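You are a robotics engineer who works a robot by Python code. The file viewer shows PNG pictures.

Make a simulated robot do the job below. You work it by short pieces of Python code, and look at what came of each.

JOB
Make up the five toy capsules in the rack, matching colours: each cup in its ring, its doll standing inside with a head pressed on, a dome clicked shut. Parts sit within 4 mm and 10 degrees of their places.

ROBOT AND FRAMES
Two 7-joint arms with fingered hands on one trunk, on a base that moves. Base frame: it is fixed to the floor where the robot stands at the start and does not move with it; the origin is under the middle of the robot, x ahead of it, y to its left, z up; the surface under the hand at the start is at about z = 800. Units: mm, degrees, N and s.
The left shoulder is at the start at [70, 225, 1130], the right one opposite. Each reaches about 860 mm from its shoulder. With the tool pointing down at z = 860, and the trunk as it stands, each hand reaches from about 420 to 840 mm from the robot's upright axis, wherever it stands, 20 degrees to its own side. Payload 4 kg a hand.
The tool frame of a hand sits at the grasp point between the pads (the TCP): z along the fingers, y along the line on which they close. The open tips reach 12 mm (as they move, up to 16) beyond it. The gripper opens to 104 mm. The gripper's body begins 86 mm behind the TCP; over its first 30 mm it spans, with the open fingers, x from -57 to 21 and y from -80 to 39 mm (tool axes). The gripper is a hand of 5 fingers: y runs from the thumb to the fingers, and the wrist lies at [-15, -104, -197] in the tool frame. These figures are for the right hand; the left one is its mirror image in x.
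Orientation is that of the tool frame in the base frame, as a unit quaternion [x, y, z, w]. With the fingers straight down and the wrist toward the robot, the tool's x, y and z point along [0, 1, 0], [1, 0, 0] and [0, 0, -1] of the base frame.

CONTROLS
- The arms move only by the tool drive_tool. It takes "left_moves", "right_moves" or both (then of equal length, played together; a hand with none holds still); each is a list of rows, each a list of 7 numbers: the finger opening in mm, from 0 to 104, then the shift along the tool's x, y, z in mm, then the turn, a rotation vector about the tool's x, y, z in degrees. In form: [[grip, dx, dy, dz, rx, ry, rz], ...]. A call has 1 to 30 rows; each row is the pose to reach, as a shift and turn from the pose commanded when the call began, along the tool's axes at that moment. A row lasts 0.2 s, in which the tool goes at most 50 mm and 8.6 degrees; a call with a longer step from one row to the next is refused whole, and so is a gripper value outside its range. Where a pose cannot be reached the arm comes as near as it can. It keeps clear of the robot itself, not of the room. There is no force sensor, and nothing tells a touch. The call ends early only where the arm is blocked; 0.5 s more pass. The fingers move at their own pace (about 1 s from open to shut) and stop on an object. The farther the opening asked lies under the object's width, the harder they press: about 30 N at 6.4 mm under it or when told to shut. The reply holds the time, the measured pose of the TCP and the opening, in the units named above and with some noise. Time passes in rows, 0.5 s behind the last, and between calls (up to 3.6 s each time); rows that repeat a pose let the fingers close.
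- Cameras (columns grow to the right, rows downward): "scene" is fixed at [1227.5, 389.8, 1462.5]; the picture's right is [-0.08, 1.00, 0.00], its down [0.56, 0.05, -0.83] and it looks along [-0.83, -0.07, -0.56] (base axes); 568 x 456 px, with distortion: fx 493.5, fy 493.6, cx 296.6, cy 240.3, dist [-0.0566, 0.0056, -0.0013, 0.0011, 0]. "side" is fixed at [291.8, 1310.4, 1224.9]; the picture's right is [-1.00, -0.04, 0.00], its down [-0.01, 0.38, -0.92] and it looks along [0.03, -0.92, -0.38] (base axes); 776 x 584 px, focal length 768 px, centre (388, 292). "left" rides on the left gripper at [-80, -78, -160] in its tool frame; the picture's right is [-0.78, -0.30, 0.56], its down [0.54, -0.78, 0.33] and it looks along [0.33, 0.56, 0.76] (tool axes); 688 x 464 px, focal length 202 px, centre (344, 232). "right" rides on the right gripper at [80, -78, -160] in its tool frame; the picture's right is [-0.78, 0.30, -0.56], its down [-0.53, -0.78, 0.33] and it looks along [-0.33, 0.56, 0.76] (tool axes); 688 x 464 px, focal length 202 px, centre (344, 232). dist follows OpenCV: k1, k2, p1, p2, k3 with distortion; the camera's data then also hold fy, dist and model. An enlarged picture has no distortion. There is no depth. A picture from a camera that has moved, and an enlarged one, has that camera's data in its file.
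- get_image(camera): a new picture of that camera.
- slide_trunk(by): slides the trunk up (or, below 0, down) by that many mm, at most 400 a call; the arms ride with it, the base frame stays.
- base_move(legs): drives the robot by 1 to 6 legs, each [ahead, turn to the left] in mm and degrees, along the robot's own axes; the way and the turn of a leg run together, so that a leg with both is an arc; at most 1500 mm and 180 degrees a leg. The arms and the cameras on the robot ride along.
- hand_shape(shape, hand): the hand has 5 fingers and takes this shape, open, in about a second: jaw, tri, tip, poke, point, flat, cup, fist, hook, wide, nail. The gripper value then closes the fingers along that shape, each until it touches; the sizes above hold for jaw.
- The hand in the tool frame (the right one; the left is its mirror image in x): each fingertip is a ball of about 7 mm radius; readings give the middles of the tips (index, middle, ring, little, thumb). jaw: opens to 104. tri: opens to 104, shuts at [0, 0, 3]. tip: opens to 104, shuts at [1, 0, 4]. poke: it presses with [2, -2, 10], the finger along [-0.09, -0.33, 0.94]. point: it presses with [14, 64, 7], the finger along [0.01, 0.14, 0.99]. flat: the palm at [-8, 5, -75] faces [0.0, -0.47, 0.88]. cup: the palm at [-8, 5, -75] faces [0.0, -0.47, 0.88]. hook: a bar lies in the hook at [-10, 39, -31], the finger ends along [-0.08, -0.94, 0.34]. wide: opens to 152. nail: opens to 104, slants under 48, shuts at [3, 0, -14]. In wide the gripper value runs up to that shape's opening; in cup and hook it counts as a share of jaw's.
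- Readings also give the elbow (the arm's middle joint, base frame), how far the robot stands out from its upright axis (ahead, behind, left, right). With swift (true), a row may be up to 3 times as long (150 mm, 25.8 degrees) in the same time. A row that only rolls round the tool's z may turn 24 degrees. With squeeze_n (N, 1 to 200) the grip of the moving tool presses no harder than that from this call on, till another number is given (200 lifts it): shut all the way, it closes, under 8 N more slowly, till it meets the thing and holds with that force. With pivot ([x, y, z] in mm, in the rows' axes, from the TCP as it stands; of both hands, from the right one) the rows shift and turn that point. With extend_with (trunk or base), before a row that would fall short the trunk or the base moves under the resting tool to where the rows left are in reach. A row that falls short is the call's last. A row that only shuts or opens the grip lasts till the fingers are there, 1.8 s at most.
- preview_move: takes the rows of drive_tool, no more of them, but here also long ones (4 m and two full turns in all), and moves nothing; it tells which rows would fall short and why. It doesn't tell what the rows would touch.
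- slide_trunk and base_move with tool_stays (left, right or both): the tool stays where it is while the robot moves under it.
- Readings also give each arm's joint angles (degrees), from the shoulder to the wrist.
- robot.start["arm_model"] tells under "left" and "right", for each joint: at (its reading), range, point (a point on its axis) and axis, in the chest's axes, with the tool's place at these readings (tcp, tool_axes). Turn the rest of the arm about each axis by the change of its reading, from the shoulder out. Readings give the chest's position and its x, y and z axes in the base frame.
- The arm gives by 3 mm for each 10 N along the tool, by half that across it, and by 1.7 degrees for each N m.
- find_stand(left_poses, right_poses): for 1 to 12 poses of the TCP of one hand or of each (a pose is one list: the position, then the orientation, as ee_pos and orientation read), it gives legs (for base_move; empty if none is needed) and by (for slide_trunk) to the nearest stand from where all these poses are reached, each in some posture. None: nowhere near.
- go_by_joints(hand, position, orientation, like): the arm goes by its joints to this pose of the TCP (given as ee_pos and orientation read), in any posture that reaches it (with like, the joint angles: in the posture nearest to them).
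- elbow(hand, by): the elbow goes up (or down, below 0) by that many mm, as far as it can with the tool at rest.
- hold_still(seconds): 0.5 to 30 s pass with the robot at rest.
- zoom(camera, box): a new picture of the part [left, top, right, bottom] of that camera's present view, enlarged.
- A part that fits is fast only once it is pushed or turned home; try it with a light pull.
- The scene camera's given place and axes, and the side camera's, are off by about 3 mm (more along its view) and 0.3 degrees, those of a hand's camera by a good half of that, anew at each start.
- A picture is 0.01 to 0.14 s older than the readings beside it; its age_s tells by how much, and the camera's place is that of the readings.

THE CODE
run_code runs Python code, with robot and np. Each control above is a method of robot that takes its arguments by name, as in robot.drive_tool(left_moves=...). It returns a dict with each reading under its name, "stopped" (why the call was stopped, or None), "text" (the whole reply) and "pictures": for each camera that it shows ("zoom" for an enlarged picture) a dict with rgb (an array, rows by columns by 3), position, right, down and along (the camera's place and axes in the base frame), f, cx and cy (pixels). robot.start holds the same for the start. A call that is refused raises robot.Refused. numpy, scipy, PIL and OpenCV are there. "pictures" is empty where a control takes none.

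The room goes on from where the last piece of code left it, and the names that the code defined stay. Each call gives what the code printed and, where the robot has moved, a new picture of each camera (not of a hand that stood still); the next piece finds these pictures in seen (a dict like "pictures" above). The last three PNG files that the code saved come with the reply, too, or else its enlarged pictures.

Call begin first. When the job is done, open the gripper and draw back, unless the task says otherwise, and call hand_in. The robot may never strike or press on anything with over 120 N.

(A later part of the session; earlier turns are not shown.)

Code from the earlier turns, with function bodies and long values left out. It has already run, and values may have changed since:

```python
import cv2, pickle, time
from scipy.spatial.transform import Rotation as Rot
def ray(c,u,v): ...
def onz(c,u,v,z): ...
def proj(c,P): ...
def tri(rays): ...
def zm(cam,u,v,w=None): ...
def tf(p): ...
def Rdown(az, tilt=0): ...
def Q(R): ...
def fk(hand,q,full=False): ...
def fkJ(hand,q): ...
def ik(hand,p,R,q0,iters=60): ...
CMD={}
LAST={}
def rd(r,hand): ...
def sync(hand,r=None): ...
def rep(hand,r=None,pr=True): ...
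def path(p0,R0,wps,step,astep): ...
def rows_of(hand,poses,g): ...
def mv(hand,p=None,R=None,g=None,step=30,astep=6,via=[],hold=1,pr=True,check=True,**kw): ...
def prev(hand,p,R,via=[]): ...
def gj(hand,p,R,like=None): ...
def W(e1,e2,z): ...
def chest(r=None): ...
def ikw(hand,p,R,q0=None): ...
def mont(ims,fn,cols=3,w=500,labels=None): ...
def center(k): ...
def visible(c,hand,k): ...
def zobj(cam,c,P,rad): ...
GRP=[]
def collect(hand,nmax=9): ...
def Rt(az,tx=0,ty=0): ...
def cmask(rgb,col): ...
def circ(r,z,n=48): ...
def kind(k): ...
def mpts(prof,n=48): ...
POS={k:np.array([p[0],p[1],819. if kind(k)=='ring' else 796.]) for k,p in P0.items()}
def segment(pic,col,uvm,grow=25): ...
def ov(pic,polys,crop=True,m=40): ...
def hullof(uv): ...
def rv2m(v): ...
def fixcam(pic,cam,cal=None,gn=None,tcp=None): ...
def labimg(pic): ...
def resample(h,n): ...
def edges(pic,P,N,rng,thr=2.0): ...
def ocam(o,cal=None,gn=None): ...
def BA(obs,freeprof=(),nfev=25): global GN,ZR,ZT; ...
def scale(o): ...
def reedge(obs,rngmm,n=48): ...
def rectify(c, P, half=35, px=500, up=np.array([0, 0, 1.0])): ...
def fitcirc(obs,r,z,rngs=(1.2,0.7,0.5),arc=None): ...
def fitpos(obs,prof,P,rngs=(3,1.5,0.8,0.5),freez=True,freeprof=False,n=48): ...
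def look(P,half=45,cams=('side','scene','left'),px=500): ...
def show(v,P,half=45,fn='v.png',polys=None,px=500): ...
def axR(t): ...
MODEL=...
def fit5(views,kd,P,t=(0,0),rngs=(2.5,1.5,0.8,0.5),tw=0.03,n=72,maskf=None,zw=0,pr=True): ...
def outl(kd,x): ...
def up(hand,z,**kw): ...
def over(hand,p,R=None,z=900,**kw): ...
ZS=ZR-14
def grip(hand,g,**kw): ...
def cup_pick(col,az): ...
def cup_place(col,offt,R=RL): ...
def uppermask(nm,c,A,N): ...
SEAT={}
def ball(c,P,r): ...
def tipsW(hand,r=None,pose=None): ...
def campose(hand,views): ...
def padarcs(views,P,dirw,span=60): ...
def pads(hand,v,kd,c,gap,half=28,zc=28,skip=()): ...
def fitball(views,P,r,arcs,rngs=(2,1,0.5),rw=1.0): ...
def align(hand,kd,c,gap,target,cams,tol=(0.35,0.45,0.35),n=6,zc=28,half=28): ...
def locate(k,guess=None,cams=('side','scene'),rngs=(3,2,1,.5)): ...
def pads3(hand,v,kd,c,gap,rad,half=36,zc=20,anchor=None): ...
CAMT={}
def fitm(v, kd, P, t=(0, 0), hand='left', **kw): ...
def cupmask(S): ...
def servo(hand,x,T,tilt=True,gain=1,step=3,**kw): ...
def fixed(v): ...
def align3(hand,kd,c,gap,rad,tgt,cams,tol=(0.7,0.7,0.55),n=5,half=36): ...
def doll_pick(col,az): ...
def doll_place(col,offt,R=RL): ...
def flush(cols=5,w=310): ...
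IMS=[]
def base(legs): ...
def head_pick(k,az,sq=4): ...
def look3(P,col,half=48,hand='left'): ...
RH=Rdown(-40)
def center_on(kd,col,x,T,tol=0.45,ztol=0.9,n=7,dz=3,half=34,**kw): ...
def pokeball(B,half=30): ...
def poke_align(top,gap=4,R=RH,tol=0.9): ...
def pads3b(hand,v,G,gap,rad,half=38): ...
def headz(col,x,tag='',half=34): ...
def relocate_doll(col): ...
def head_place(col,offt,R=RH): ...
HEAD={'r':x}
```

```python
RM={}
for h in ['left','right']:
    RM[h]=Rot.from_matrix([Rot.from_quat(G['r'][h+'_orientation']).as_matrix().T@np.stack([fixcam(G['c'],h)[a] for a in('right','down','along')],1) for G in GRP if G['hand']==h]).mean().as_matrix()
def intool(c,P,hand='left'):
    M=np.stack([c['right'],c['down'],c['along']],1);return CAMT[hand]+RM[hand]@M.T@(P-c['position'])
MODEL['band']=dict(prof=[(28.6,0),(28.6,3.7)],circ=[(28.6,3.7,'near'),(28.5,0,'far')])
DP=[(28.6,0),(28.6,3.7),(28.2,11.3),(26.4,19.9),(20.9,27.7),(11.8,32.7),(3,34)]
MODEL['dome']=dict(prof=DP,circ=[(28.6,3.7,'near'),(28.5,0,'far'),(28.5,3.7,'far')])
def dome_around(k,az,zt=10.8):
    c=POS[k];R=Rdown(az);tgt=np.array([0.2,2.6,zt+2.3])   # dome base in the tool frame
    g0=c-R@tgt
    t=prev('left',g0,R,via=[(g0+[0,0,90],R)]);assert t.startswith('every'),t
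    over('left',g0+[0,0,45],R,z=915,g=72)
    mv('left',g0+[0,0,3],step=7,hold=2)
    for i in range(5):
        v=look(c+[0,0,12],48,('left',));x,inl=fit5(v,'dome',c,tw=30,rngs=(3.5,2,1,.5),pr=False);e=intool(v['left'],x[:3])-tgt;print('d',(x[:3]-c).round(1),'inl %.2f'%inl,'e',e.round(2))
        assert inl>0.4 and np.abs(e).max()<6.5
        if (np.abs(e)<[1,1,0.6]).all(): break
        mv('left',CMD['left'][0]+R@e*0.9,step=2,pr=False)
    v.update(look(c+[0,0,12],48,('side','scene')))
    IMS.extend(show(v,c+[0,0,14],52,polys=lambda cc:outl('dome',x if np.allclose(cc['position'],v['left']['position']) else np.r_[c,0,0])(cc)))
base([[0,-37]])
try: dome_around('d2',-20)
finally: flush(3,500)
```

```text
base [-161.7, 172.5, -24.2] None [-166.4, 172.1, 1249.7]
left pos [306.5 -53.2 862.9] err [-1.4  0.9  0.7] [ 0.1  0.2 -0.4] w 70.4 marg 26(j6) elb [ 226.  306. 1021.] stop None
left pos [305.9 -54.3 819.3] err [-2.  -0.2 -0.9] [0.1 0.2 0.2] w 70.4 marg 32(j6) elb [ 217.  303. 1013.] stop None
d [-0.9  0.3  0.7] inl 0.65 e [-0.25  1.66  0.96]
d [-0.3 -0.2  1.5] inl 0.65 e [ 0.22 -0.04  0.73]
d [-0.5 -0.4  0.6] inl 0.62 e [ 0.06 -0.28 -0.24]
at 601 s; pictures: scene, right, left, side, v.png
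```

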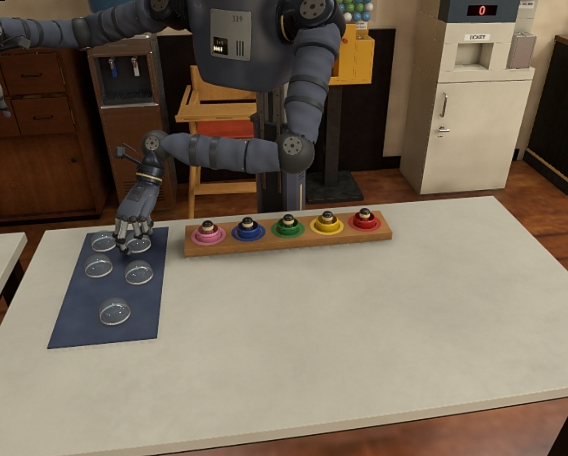

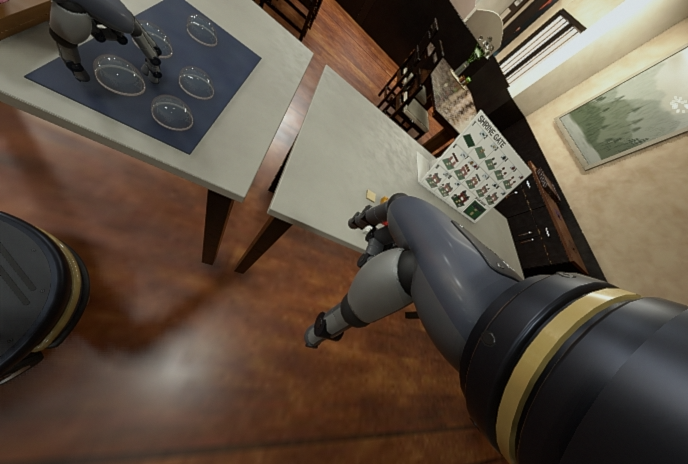

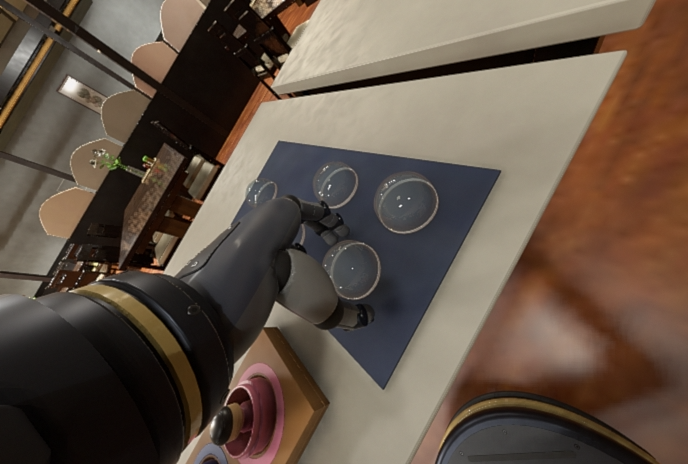

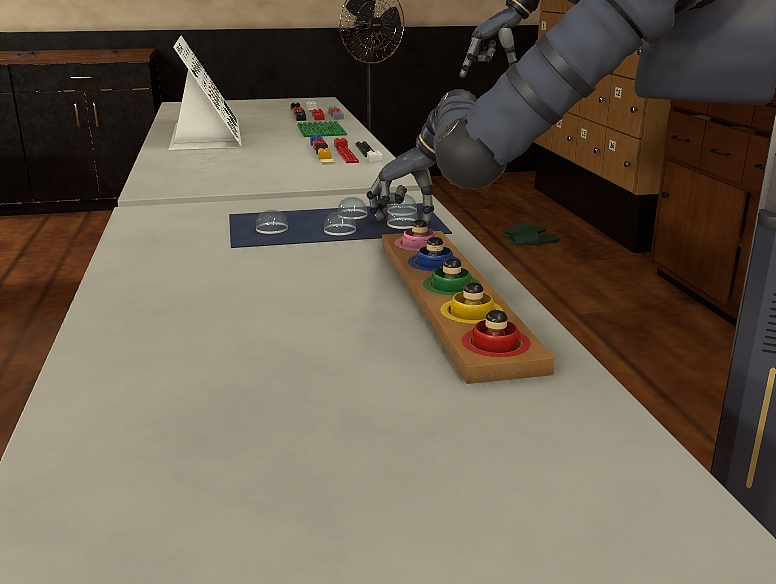

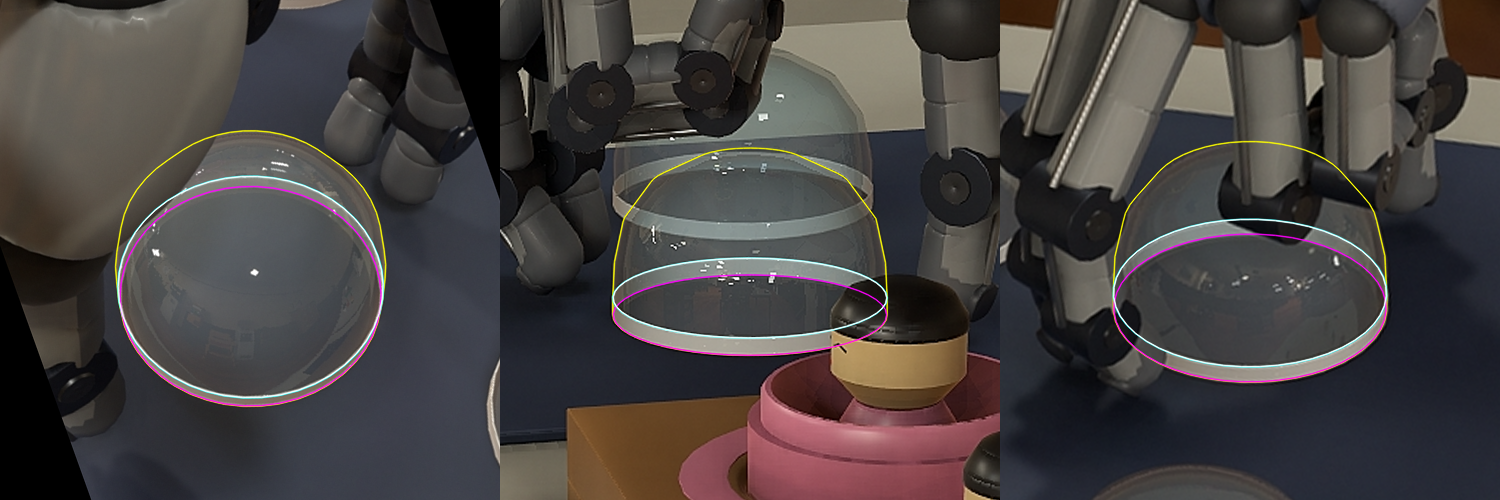

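```python
def dome_lift(k,wait=0):
    c=POS[k]
    r=grip('left',0,squeeze_n=5);robot.hold_still(seconds=1)
    r=mv('left',CMD['left'][0]+[0,0,6],step=2,hold=2)
    for w in ([0,wait] if wait else [0]):
        if w: LAST['r']=robot.hold_still(seconds=w)
        v=look(c+[0,0,20],48);x,inl=fitm(v,'dome',c+[0,0,6]);IMS.extend(show(v,c+[0,0,20],52,polys=outl('dome',x)))
    offt=CMD['left'][1].T@(CMD['left'][0]-x[:3]);print(offt)
    assert inl>0.3 and np.abs(x[3:]).max()<5 and x[2]>c[2]+3
    return offt
try: o_=dome_lift('d2',10)
finally: flush(3,500)
```

```text
left pos [307.3 -55.  818.8] err [-1.9 -0.4  0.1] [0.1 0.2 0.2] w 50.9 marg 32(j6) elb [ 212.  306. 1009.] stop None
left pos [308.5 -54.8 824.9] err [-0.7 -0.2  0.2] [0.1 0.2 0.2] w 50.4 marg 31(j6) elb [ 216.  304. 1014.] stop None
  handcam tilt [ 0.8 -0.7] inl 0.65
dome P [309.15 -53.27 810.95] tilt [ 1.3 -1.4] inl 0.62
  handcam tilt [-2.2 -0.7] inl 0.61
dome P [309.09 -53.99 810.72] tilt [-2.1 -0.6] inl 0.63
[ -0.542   0.334 -13.959]
at 615 s; pictures: scene, left, side, v.png
```

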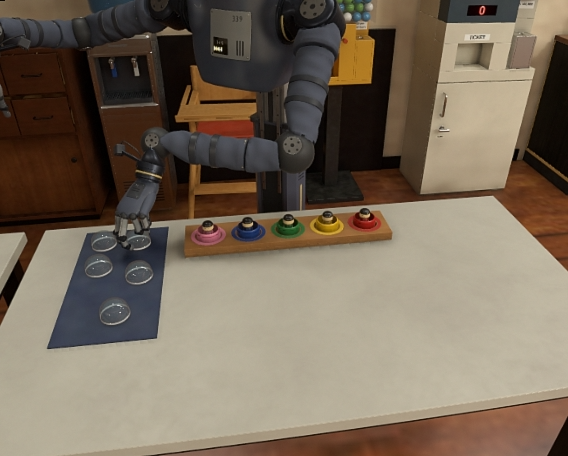

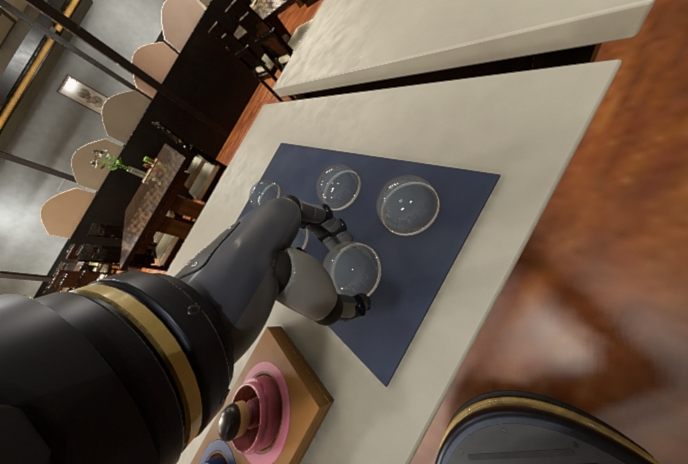

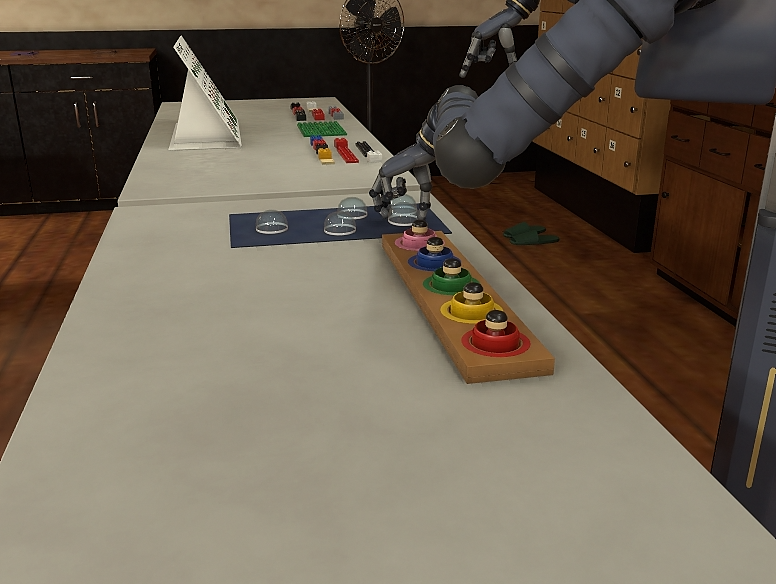

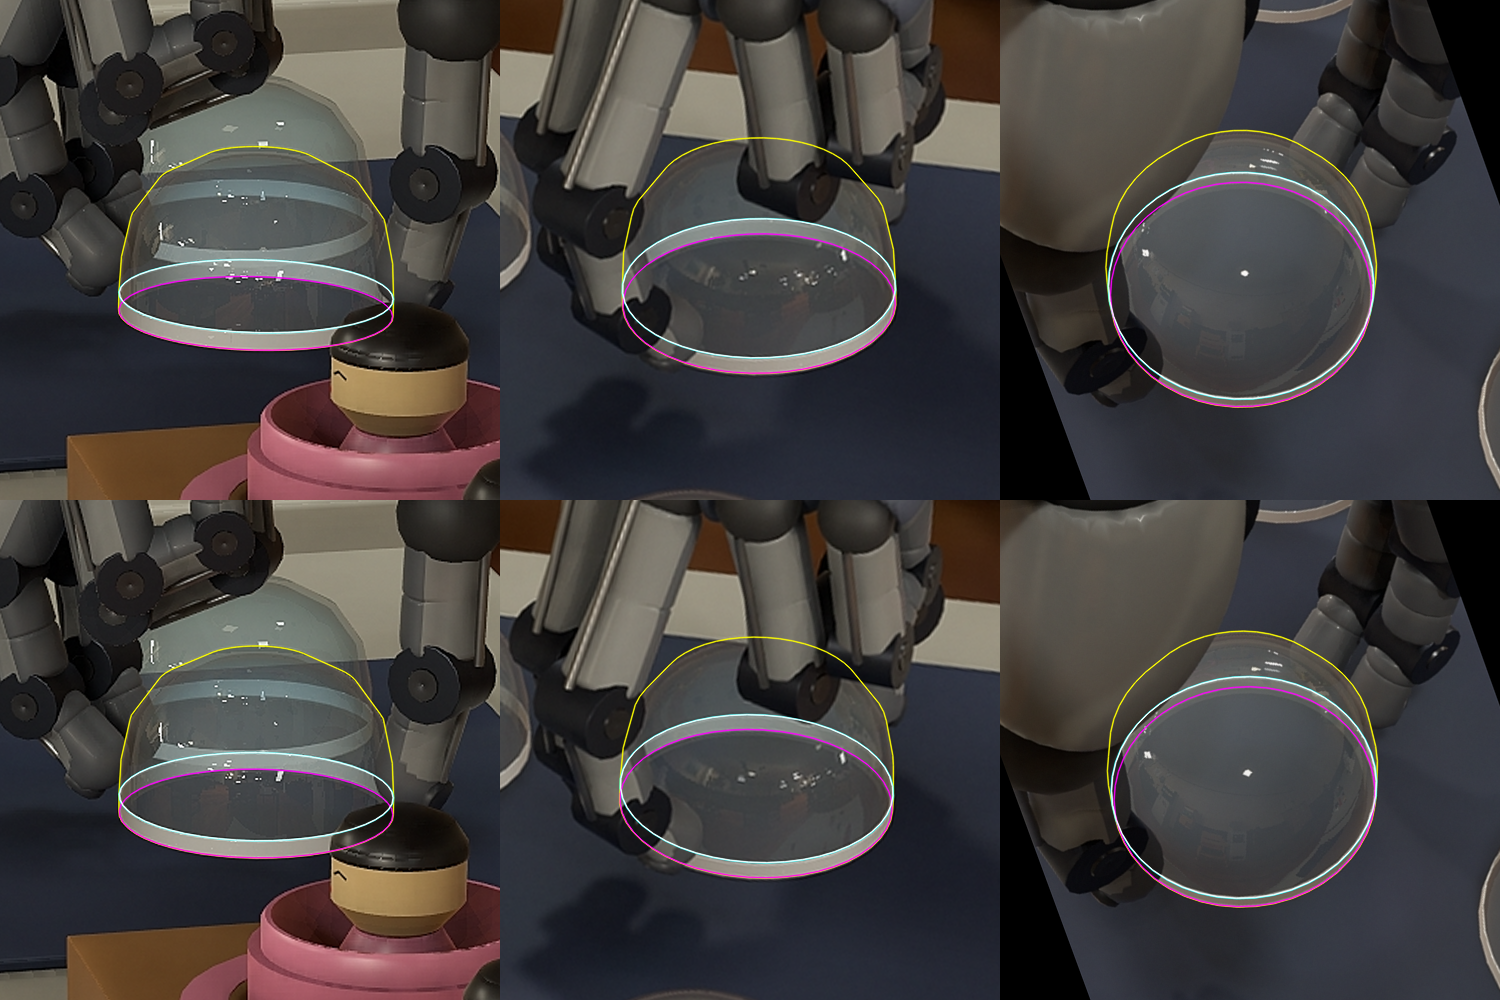

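```python
def fitdome(col,P,t=(0,0),rngs=(2.5,1.5,.8,.5),tag='',save=True,tw=0.03):
    S=SEAT[col];v=look3(P+[0,0,12],col,half=52)
    x,inl=fit5(v,'dome',P,t,rngs=rngs,pr=False,tw=tw)
    print(tag,'dome rel cup',(x[:3]-S).round(2),'tilt',x[3:].round(1),'inl %.2f'%inl,'w',LAST['r']['left_width'])
    if save: IMS.extend(show(v,P+[0,0,8],48,polys=outl('dome',x)))
    return x,inl
def dome_over(col,offt,R=RH):
    S=SEAT[col];T=S+[0,0,58]
    over('left',T+R@offt,R,z=915,step=25,hold=2)
    return fitdome(col,T,rngs=(4,3,2,1,.5))
up('left',915,step=15)
base([[0,37]])
try: x,inl=dome_over('p',o_)
finally: flush(3,500)
```

```text
left pos [308.5 -54.8 916.2] err [-0.7 -0.2  1.2] [0.1 0.2 0.2] w 50.2 marg 19(j6) elb [ 238.  294. 1040.] stop None
base [-166.6, 173.4, 12.9] None [-166.6, 170.6, 1249.1]
left pos [280.8 110.5 879. ] err [ 0.2  1.2 -1.9] [ 0.2 -0.1 -0. ] w 50.1 marg 28(j2) elb [  99.  479. 1038.] stop None
  anchor [ 0.1 -0.8  0.5] inl 0.82
 dome rel cup [ 1.41 -0.02 56.16] tilt [-2.3  0. ] inl 0.60 w 50.1
at 622 s; pictures: scene, right, left, side, v.png
```

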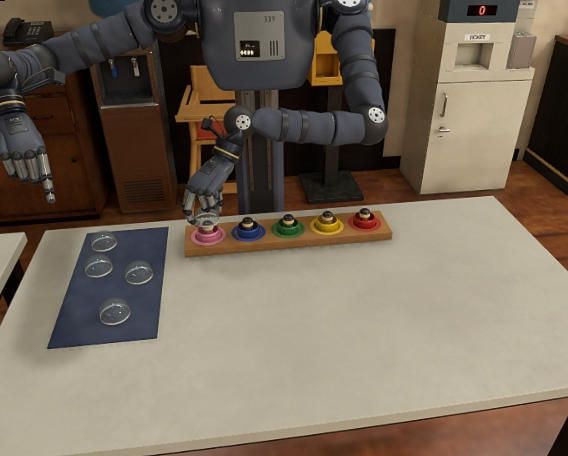

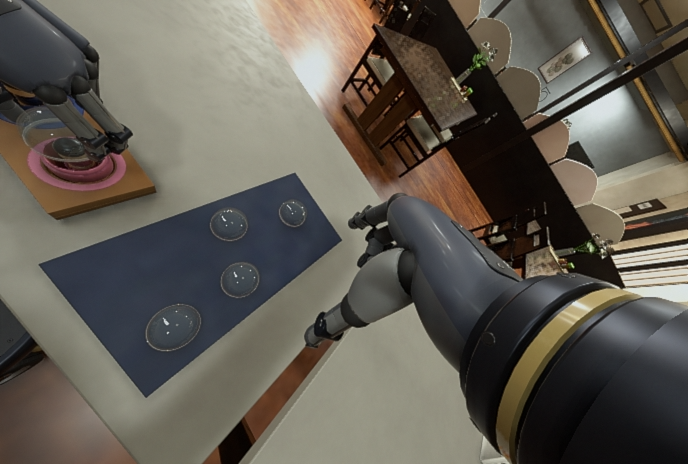

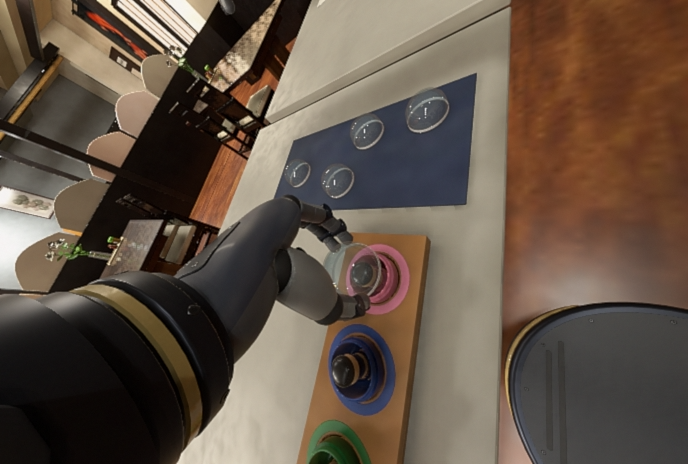

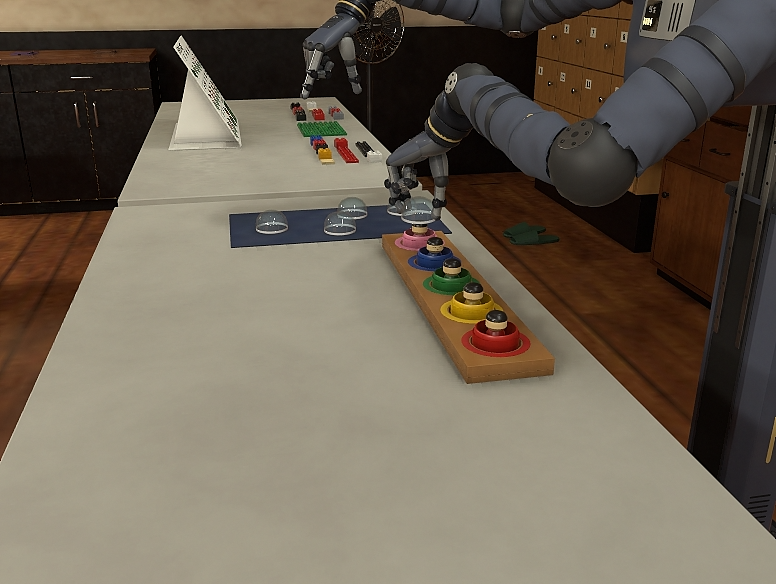

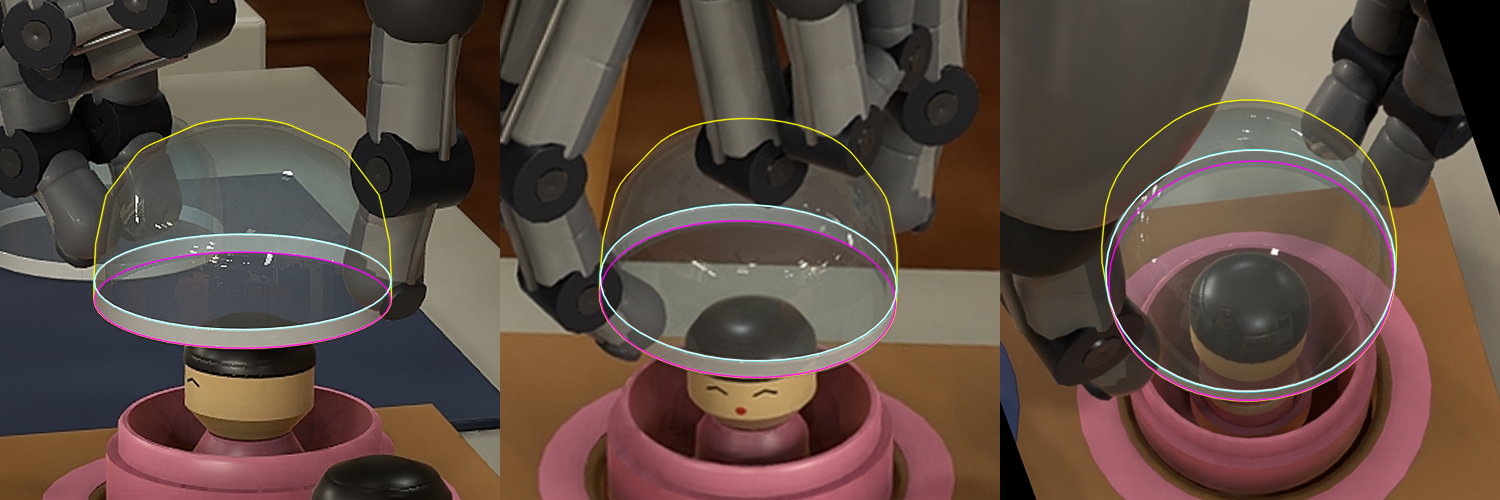

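```python
def dome_center(col,x):
    S=SEAT[col];T=S+[0,0,36]
    servo('left',x,T,step=4,pr=False);x,inl=fitdome(col,T,tag='36',save=False);assert inl>0.4
    T=S+[0,0,34]
    for i in range(8):
        tl=np.abs(x[3:]).max()>1.0
        servo('left',x,T,tilt=tl,gain=0.9,pr=False);x,inl=fitdome(col,T,(0,0) if tl else x[3:],tag='34',save=False);e=x[:3]-T
        assert inl>0.4 and np.abs(e).max()<3
        if np.hypot(*e[:2])<0.7 and abs(e[2])<1.1 and np.abs(x[3:]).max()<1.3: break
    else: raise RuntimeError('not centred')
    mv('left',CMD['left'][0]+np.r_[-e[:2]*0.5,S[2]+30-x[2]],step=1,hold=1)
    x,inl=fitdome(col,np.r_[x[:2],S[2]+30.3],x[3:],tag='on lip');return x
try:
    x=dome_center('p',x)
    mv('left',CMD['left'][0]-[0,0,1.5],step=1,hold=1);x,inl=fitdome('p',x[:3],x[3:],tag='lower')
finally: flush(3,500)
```

```text
anchor [ 0.2  0.2 -0.7] inl 0.83
36 dome rel cup [-0.1  -0.37 36.13] tilt [3.7 0.2] inl 0.28 w 50.1
Traceback (most recent call last):
  File "code75", line 14, in <module>
    x=dome_center('p',x)
  File "code75", line 3, in dome_center
    servo('left',x,T,step=4,pr=False);x,inl=fitdome(col,T,tag='36',save=False);assert inl>0.4
                                                                                      ^^^^^^^
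AssertionError
at 624 s; pictures: scene, left, side, 1466_zoom.png, 1467_zoom.png, 1469_zoom.png
```

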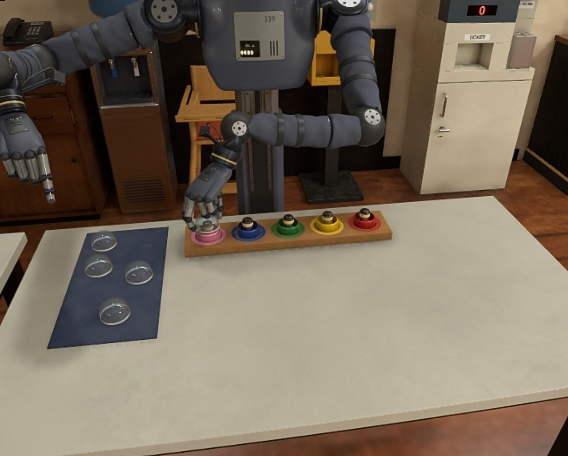

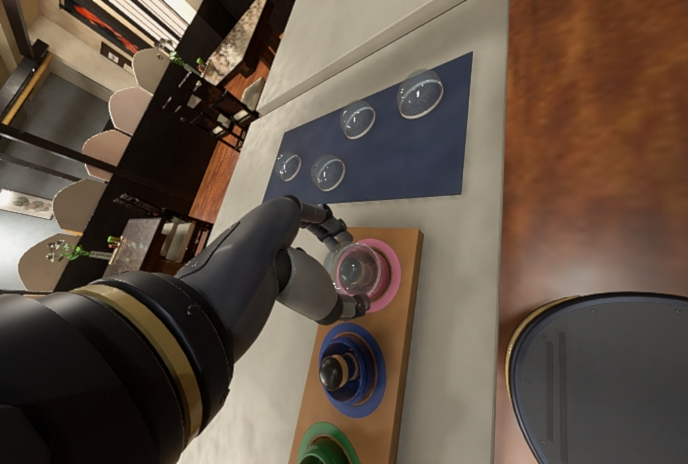

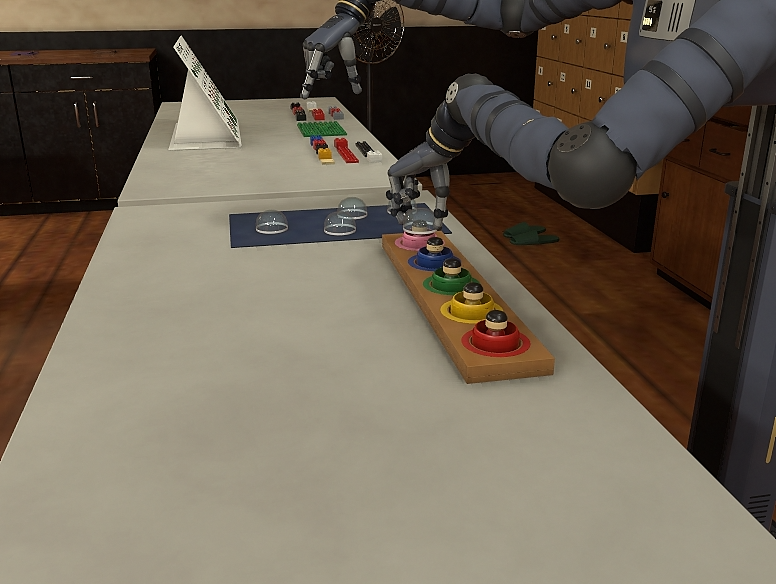

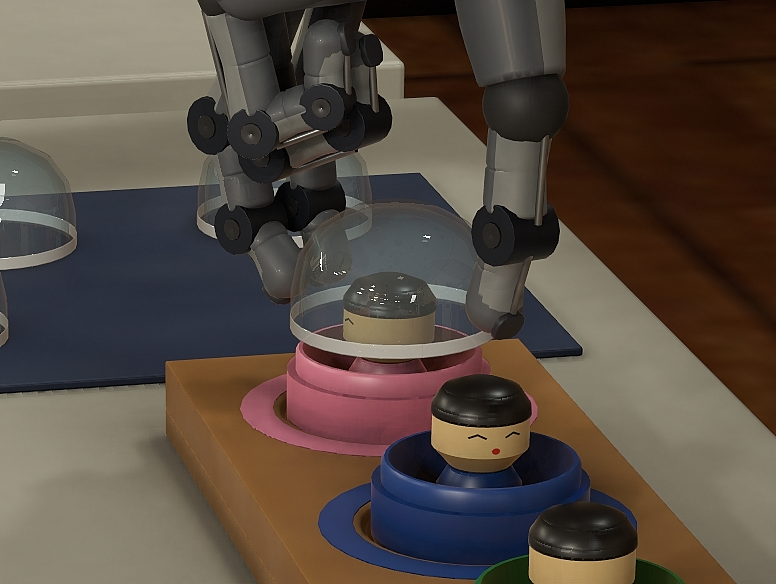

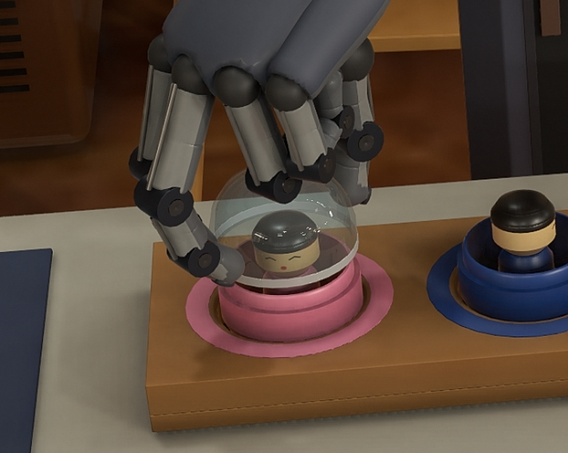

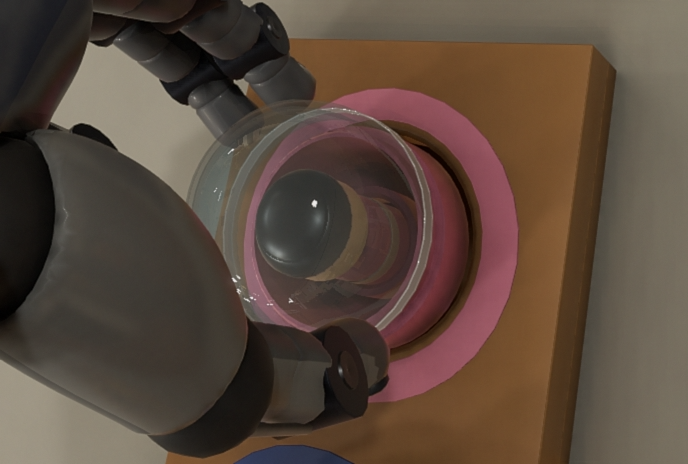

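```python
def fitdome(col,P,t=(0,0),rngs=None,tag='',save=True,tw=0.03):
    S=SEAT[col];v=look3(P+[0,0,12],col,half=52);best=None
    starts=[(0,0,0),(1.7,0,0),(-1.7,0,0),(0,2.5,0),(0,-2.5,0),(0,0,2.5),(0,0,-2.5),(3.4,0,0),(-3.4,0,0)]
    for dz,a,b in starts:
        x,inl=fit5(v,'dome',P+[0,0,dz],np.array(t)+[a,b],rngs=rngs or (1.6,1.0,.6,.5),pr=False,tw=tw)
        if best is None or inl>best[1]: best=(x,inl)
        if inl>0.55 and dz==0 and a==0 and b==0: break
    x,inl=best;LAST['v']=v
    print(tag,'dome rel cup',(x[:3]-S).round(2),'tilt',x[3:].round(1),'inl %.2f'%inl,'w',LAST['r']['left_width'])
    if save: IMS.extend(show(v,P+[0,0,6],42,polys=lambda cc:outl('dome',x)(cc)[1:3]))
    return x,inl
S=SEAT['p'];t0=time.time();x,inl=fitdome('p',S+[0,0,36]);print(time.time()-t0);flush(3,520)
```

```text
anchor [ 0.2  0.2 -0.7] inl 0.85
 dome rel cup [-1.36 -0.72 37.82] tilt [-0.1  0.4] inl 0.55 w 50.1
7.749539852142334
at 624 s; pictures: v.png
```

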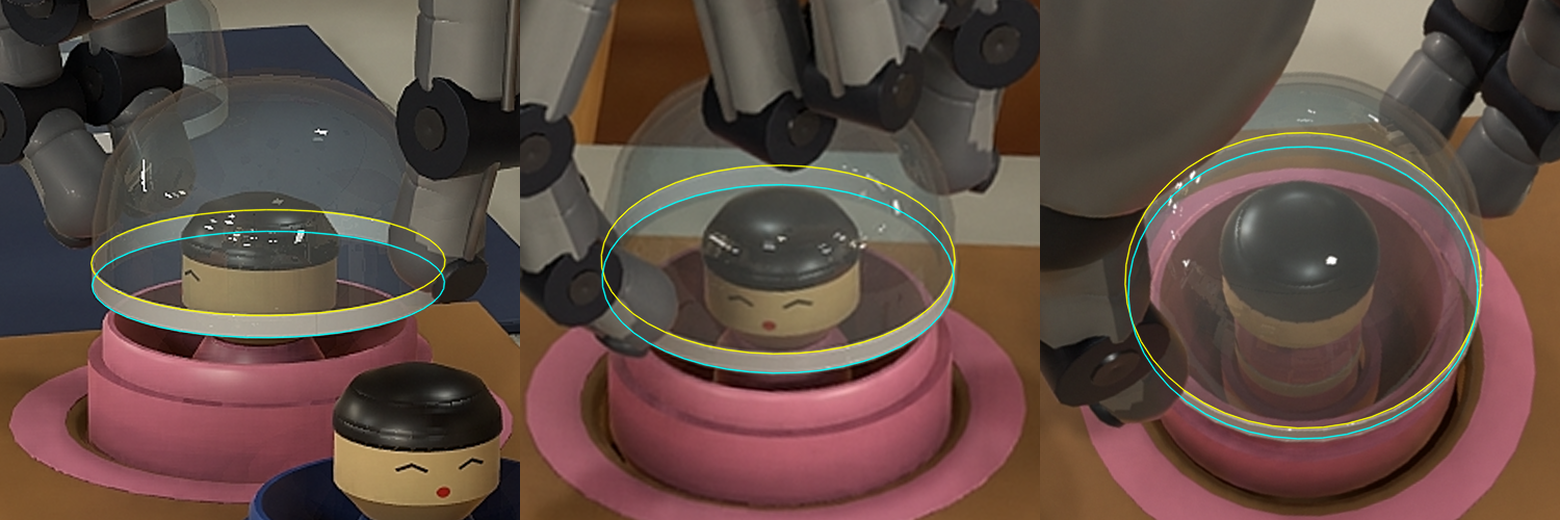

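```python
def dome_center(col,x):
    S=SEAT[col]
    if x[2]-S[2]>42:
        T=S+[0,0,37];servo('left',x,T,step=4,pr=False);x,inl=fitdome(col,T,tag='37',save=False);assert inl>0.4
    T=S+[0,0,34]
    for i in range(8):
        tl=np.abs(x[3:]).max()>1.0
        servo('left',x,T,tilt=tl,gain=0.9,pr=False);x,inl=fitdome(col,T,(0,0) if tl else x[3:],tag='34',save=False);e=x[:3]-T
        assert inl>0.38 and np.abs(e).max()<3
        if np.hypot(*e[:2])<0.75 and abs(e[2])<1.2 and np.abs(x[3:]).max()<1.3: break
    else: raise RuntimeError('not centred')
    mv('left',CMD['left'][0]+np.r_[-e[:2]*0.5,S[2]+30-x[2]],step=1,hold=1)
    x,inl=fitdome(col,np.r_[x[:2],S[2]+30.3],x[3:],tag='on lip');return x
try:
    x=dome_center('p',x)
    mv('left',CMD['left'][0]-[0,0,1.5],step=1,hold=1);x,inl=fitdome('p',x[:3],x[3:],tag='lower')
finally: flush(3,500)
```

```text
anchor [-0.8 -0.5 -1. ] inl 0.87
34 dome rel cup [ 0.03 -1.11 33.98] tilt [-0.2  0.2] inl 0.59 w 50.1
  anchor [-1.1 -0.4 -0.5] inl 0.81
34 dome rel cup [ 0.31  0.31 34.43] tilt [-0.1  0.2] inl 0.61 w 50.1
left pos [279.1 109.4 853.8] err [-1.1 -0.7  0.9] [-0.1  0.2  0.1] w 50.1 marg 27(j2) elb [  93.  468. 1031.] stop None
  anchor [ 1.7 -0.4 -0.5] inl 0.78
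on lip dome rel cup [ 0.42 -0.11 30.75] tilt [-0.2  0.2] inl 0.57 w 50.1
left pos [279.3 109.1 852.9] err [-0.9 -1.   1.5] [-0.2  0.4  0.1] w 50.1 marg 27(j2) elb [  95.  468. 1035.] stop None
  anchor [-0.1 -0.9 -1. ] inl 0.78
lower dome rel cup [ 0.54 -0.37 29.27] tilt [-0.2  0.1] inl 0.59 w 50.1
at 627 s; pictures: scene, left, side, v.png
```

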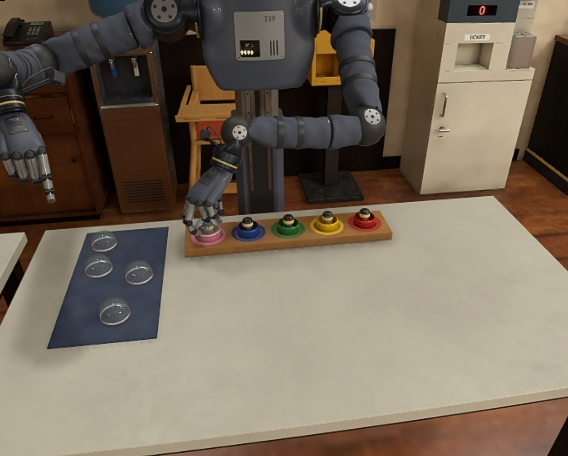

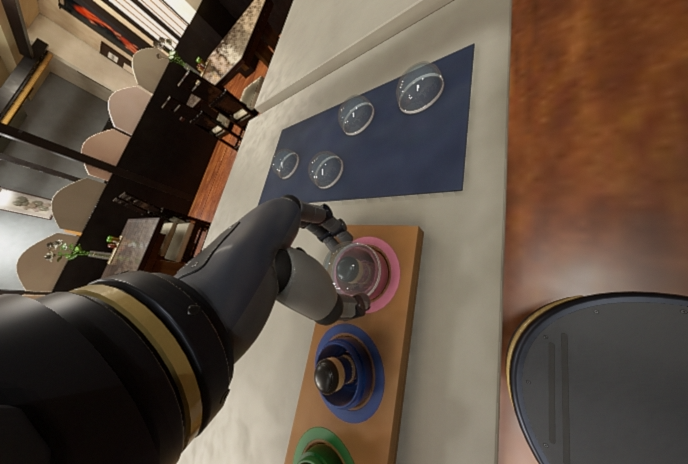

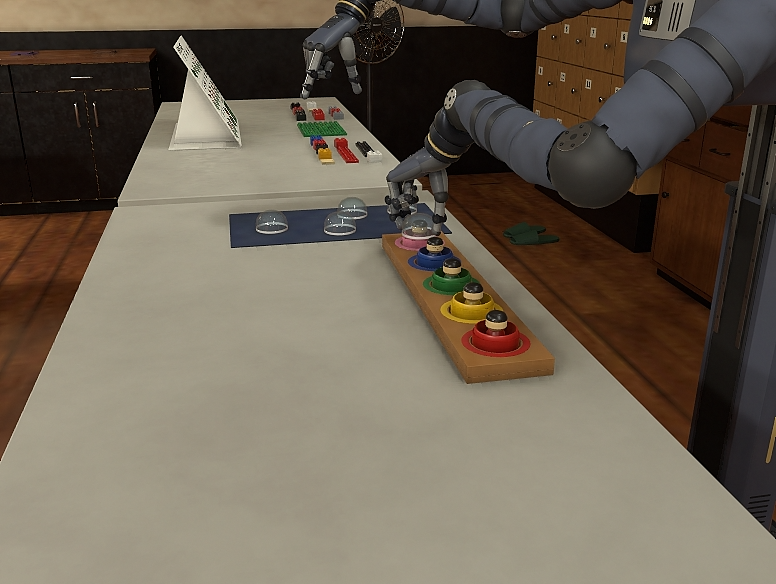

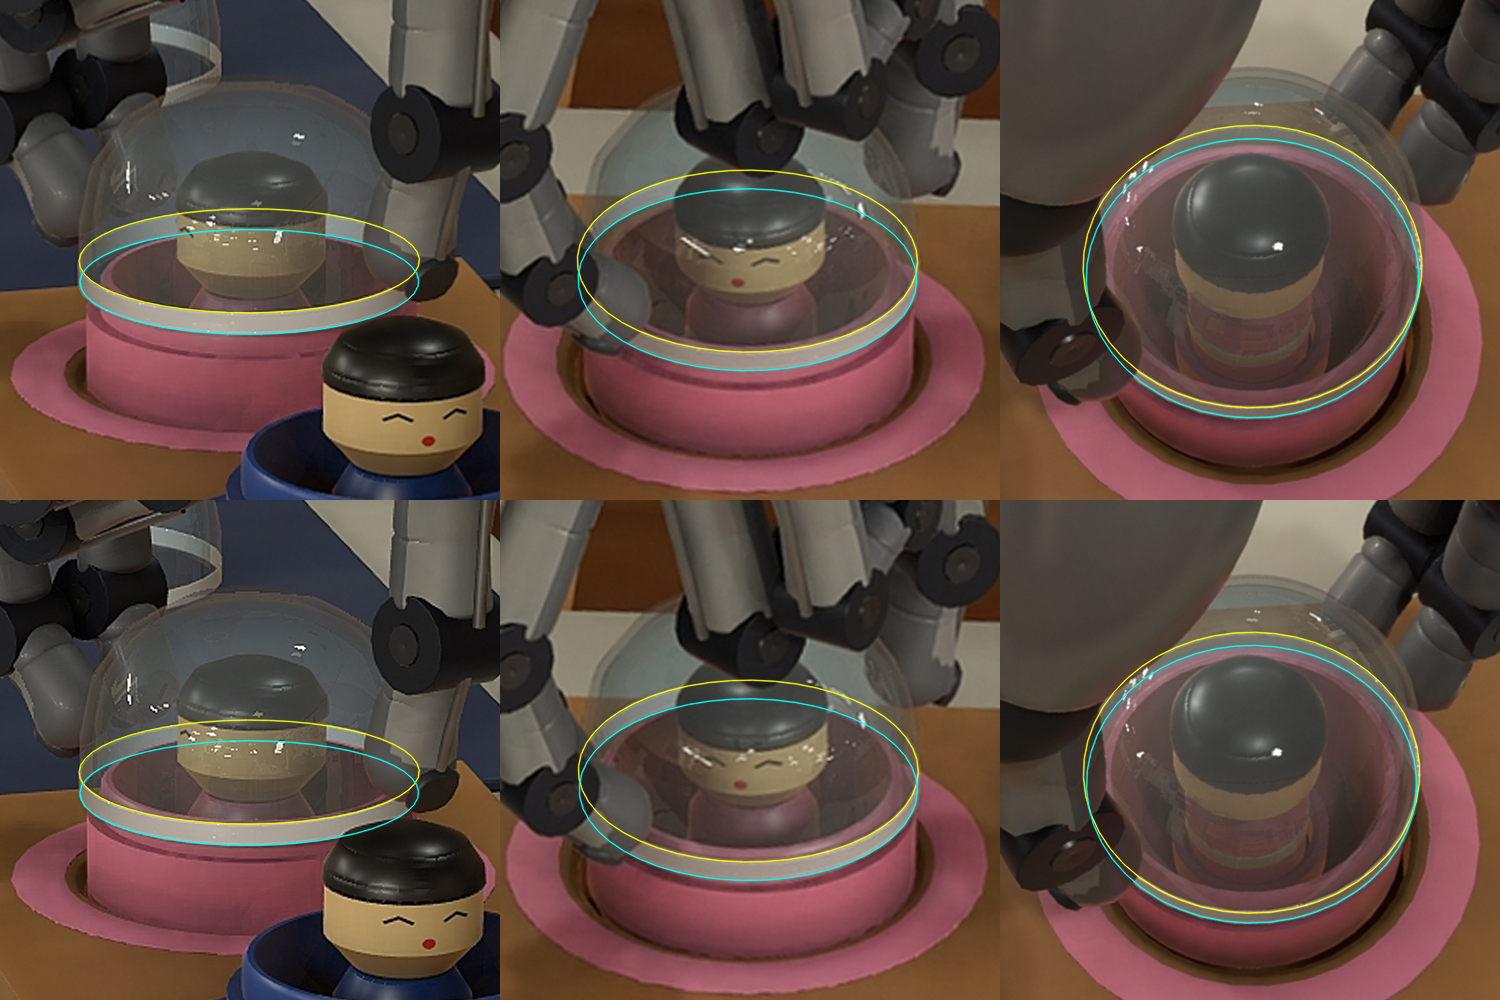

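```python
try:
    r=grip('left',0,squeeze_n=18);LAST['r']=robot.hold_still(seconds=1);x,inl=fitdome('p',x[:3],x[3:],tag='squeezed')
    z0=CMD['left'][0][2]-(x[2]-S[2]-29)
    for d in [2,2,2,2,2]:
        mv('left',CMD['left'][0]-[0,0,d],step=1,hold=1,check=False);x,inl=fitdome('p',x[:3]-[0,0,0.7],x[3:],tag='push')
        if x[2]-S[2]<26.1 or np.abs(x[3:]).max()>5: break
finally: flush(6,260)
```

```text
left pos [279.3 109.  853.1] err [-0.9 -1.1  1.7] [-0.2  0.4  0.1] w 45.9 marg 27(j2) elb [  95.  468. 1035.] stop None
  anchor [-0.1 -0.8 -0.9] inl 0.76
squeezed dome rel cup [ 0.71  0.3  27.89] tilt [-0.6 -2.9] inl 0.55 w 44.7
left pos [279.6 109.2 851.9] err [-0.6 -0.9  2.5] [-0.1  0.3 -0.2] w 44.5 marg 27(j2) elb [  91.  466. 1036.] stop None
  anchor [-1.1 -1.  -0.4] inl 0.52
push dome rel cup [-0.51  0.22 26.74] tilt [-1.  -1.2] inl 0.49 w 44.5
left pos [279.6 108.9 851.6] err [-0.6 -1.2  4.2] [-0.2  0.2 -0. ] w 44.5 marg 27(j2) elb [  91.  466. 1036.] stop None
  anchor [-1.1 -0.9 -0.8] inl 0.55
push dome rel cup [-0.38  0.15 26.55] tilt [-0.6 -1.8] inl 0.50 w 44.5
left pos [279.1 108.9 849.9] err [-1.1 -1.2  4.5] [-0.2  0.2 -0. ] w 44.5 marg 27(j2) elb [  93.  466. 1034.] stop None
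  anchor [-0.2  1.  -0.7] inl 0.69
push dome rel cup [-0.02 -0.23 26.51] tilt [-0.9 -2.3] inl 0.54 w 44.5
left pos [279.2 107.7 850.8] err [-1.  -2.4  7.4] [-0.2  0.2 -0. ] w 44.4 marg 27(j2) elb [  95.  466. 1034.] stop None
  anchor [-0.5 -0.7 -0.7] inl 0.63
push dome rel cup [-0.25 -0.35 26.29] tilt [-0.6 -2. ] inl 0.53 w 44.4
left pos [279.2 107.4 850.6] err [-1.  -2.7  9.2] [-0.2  0.2 -0. ] w 44.4 marg 27(j2) elb [  95.  466. 1034.] stop None
  anchor [-0.6 -0.8 -0.4] inl 0.64
push dome rel cup [-0.31 -0.53 26.29] tilt [-0.7 -1.7] inl 0.53 w 44.4
at 632 s; pictures: scene, left, side, v.png
```

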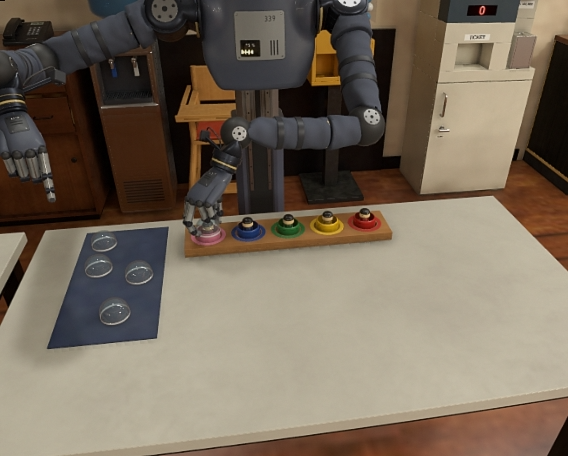

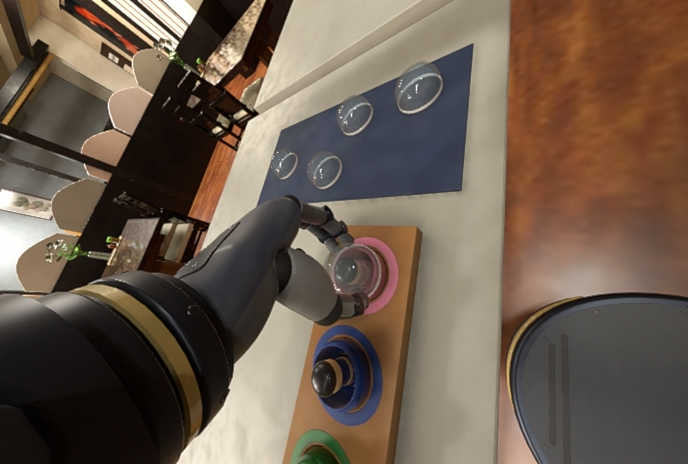

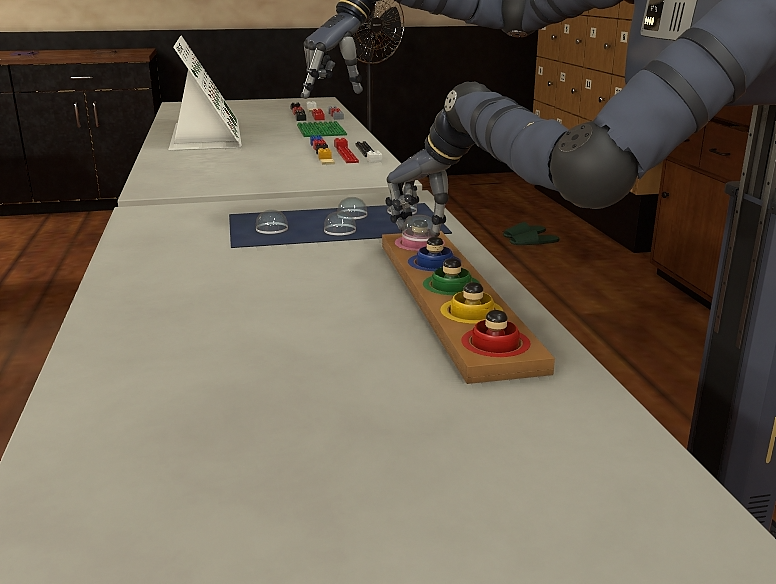

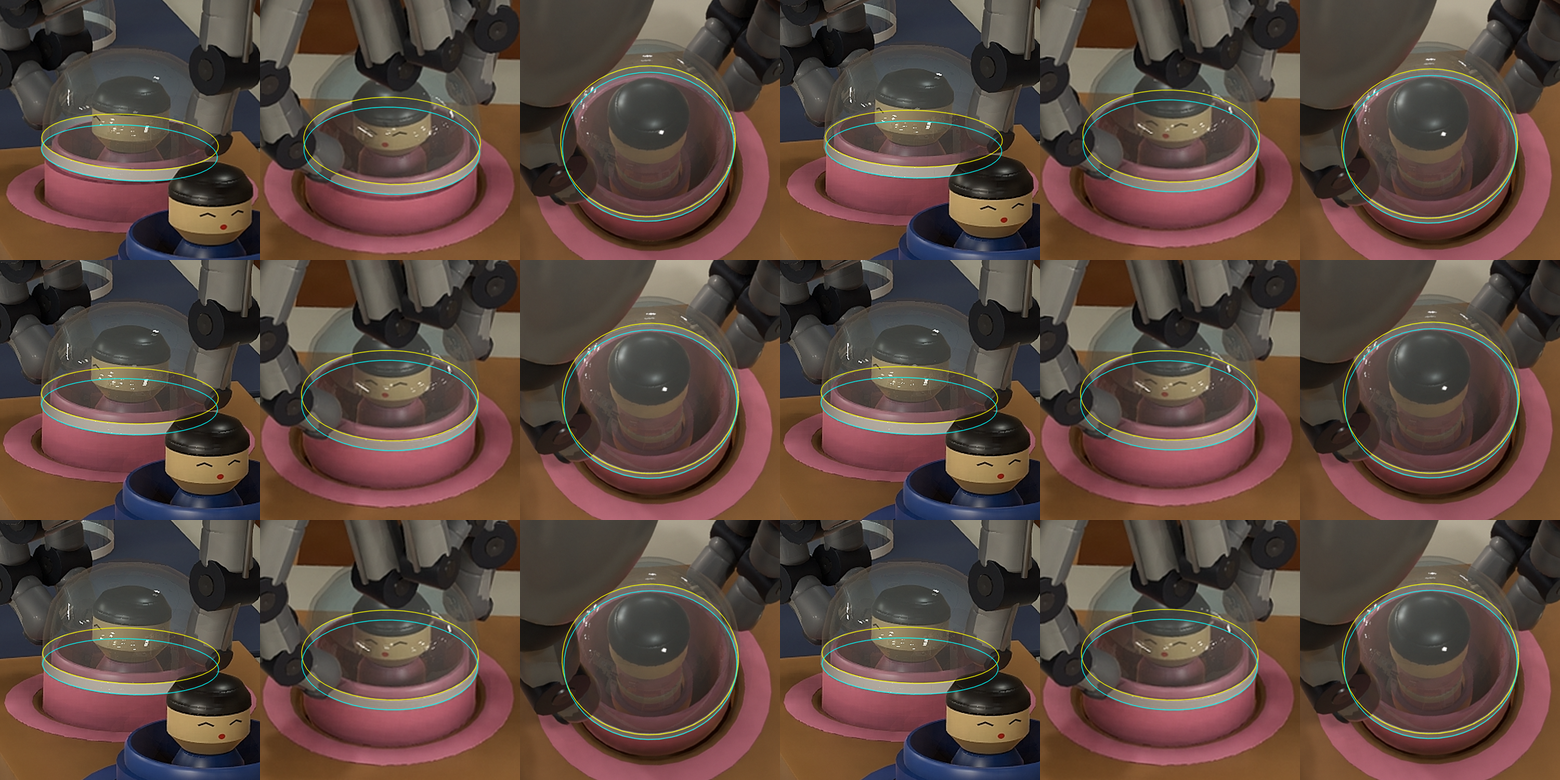

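```python
def cupfit(col,dz=0):
    S=SEAT[col];v=fixed(LAST['v']);MODEL['low']=dict(prof=[(27.9,13),(27.94,25.83)],circ=[])
    return v
try:
    up('left',z0-3.0,step=1.5,hold=1);x,inl=fitdome('p',x[:3]+[0,0,0.3],x[3:],tag='unloaded')
    up('left',z0+1.5,step=1,hold=1);x,inl=fitdome('p',x[:3]+[0,0,4],x[3:],tag='pull')
    IMS.extend(show(LAST['v'],S+[0,0,32],42))
finally: flush(3,500)
```

```text
left pos [280.7 108.8 851.2] err [ 0.5 -1.3  1.7] [-0.1  0.3  0.1] w 45.1 marg 27(j2) elb [  94.  466. 1032.] stop None
  anchor [-1.3  0.4 -0.7] inl 0.62
unloaded dome rel cup [-0.24 -0.1  26.82] tilt [-1.2 -2.1] inl 0.55 w 45.1
left pos [280.8 108.9 854.2] err [ 0.6 -1.2  0.2] [-0.   0.3  0.2] w 44.6 marg 27(j2) elb [  93.  467. 1031.] stop None
  anchor [ 0.1 -0.9  0. ] inl 0.69
pull dome rel cup [ 0.44  0.15 30.44] tilt [-1.6 -2.2] inl 0.52 w 44.6
at 635 s; pictures: scene, left, side, v.png
```

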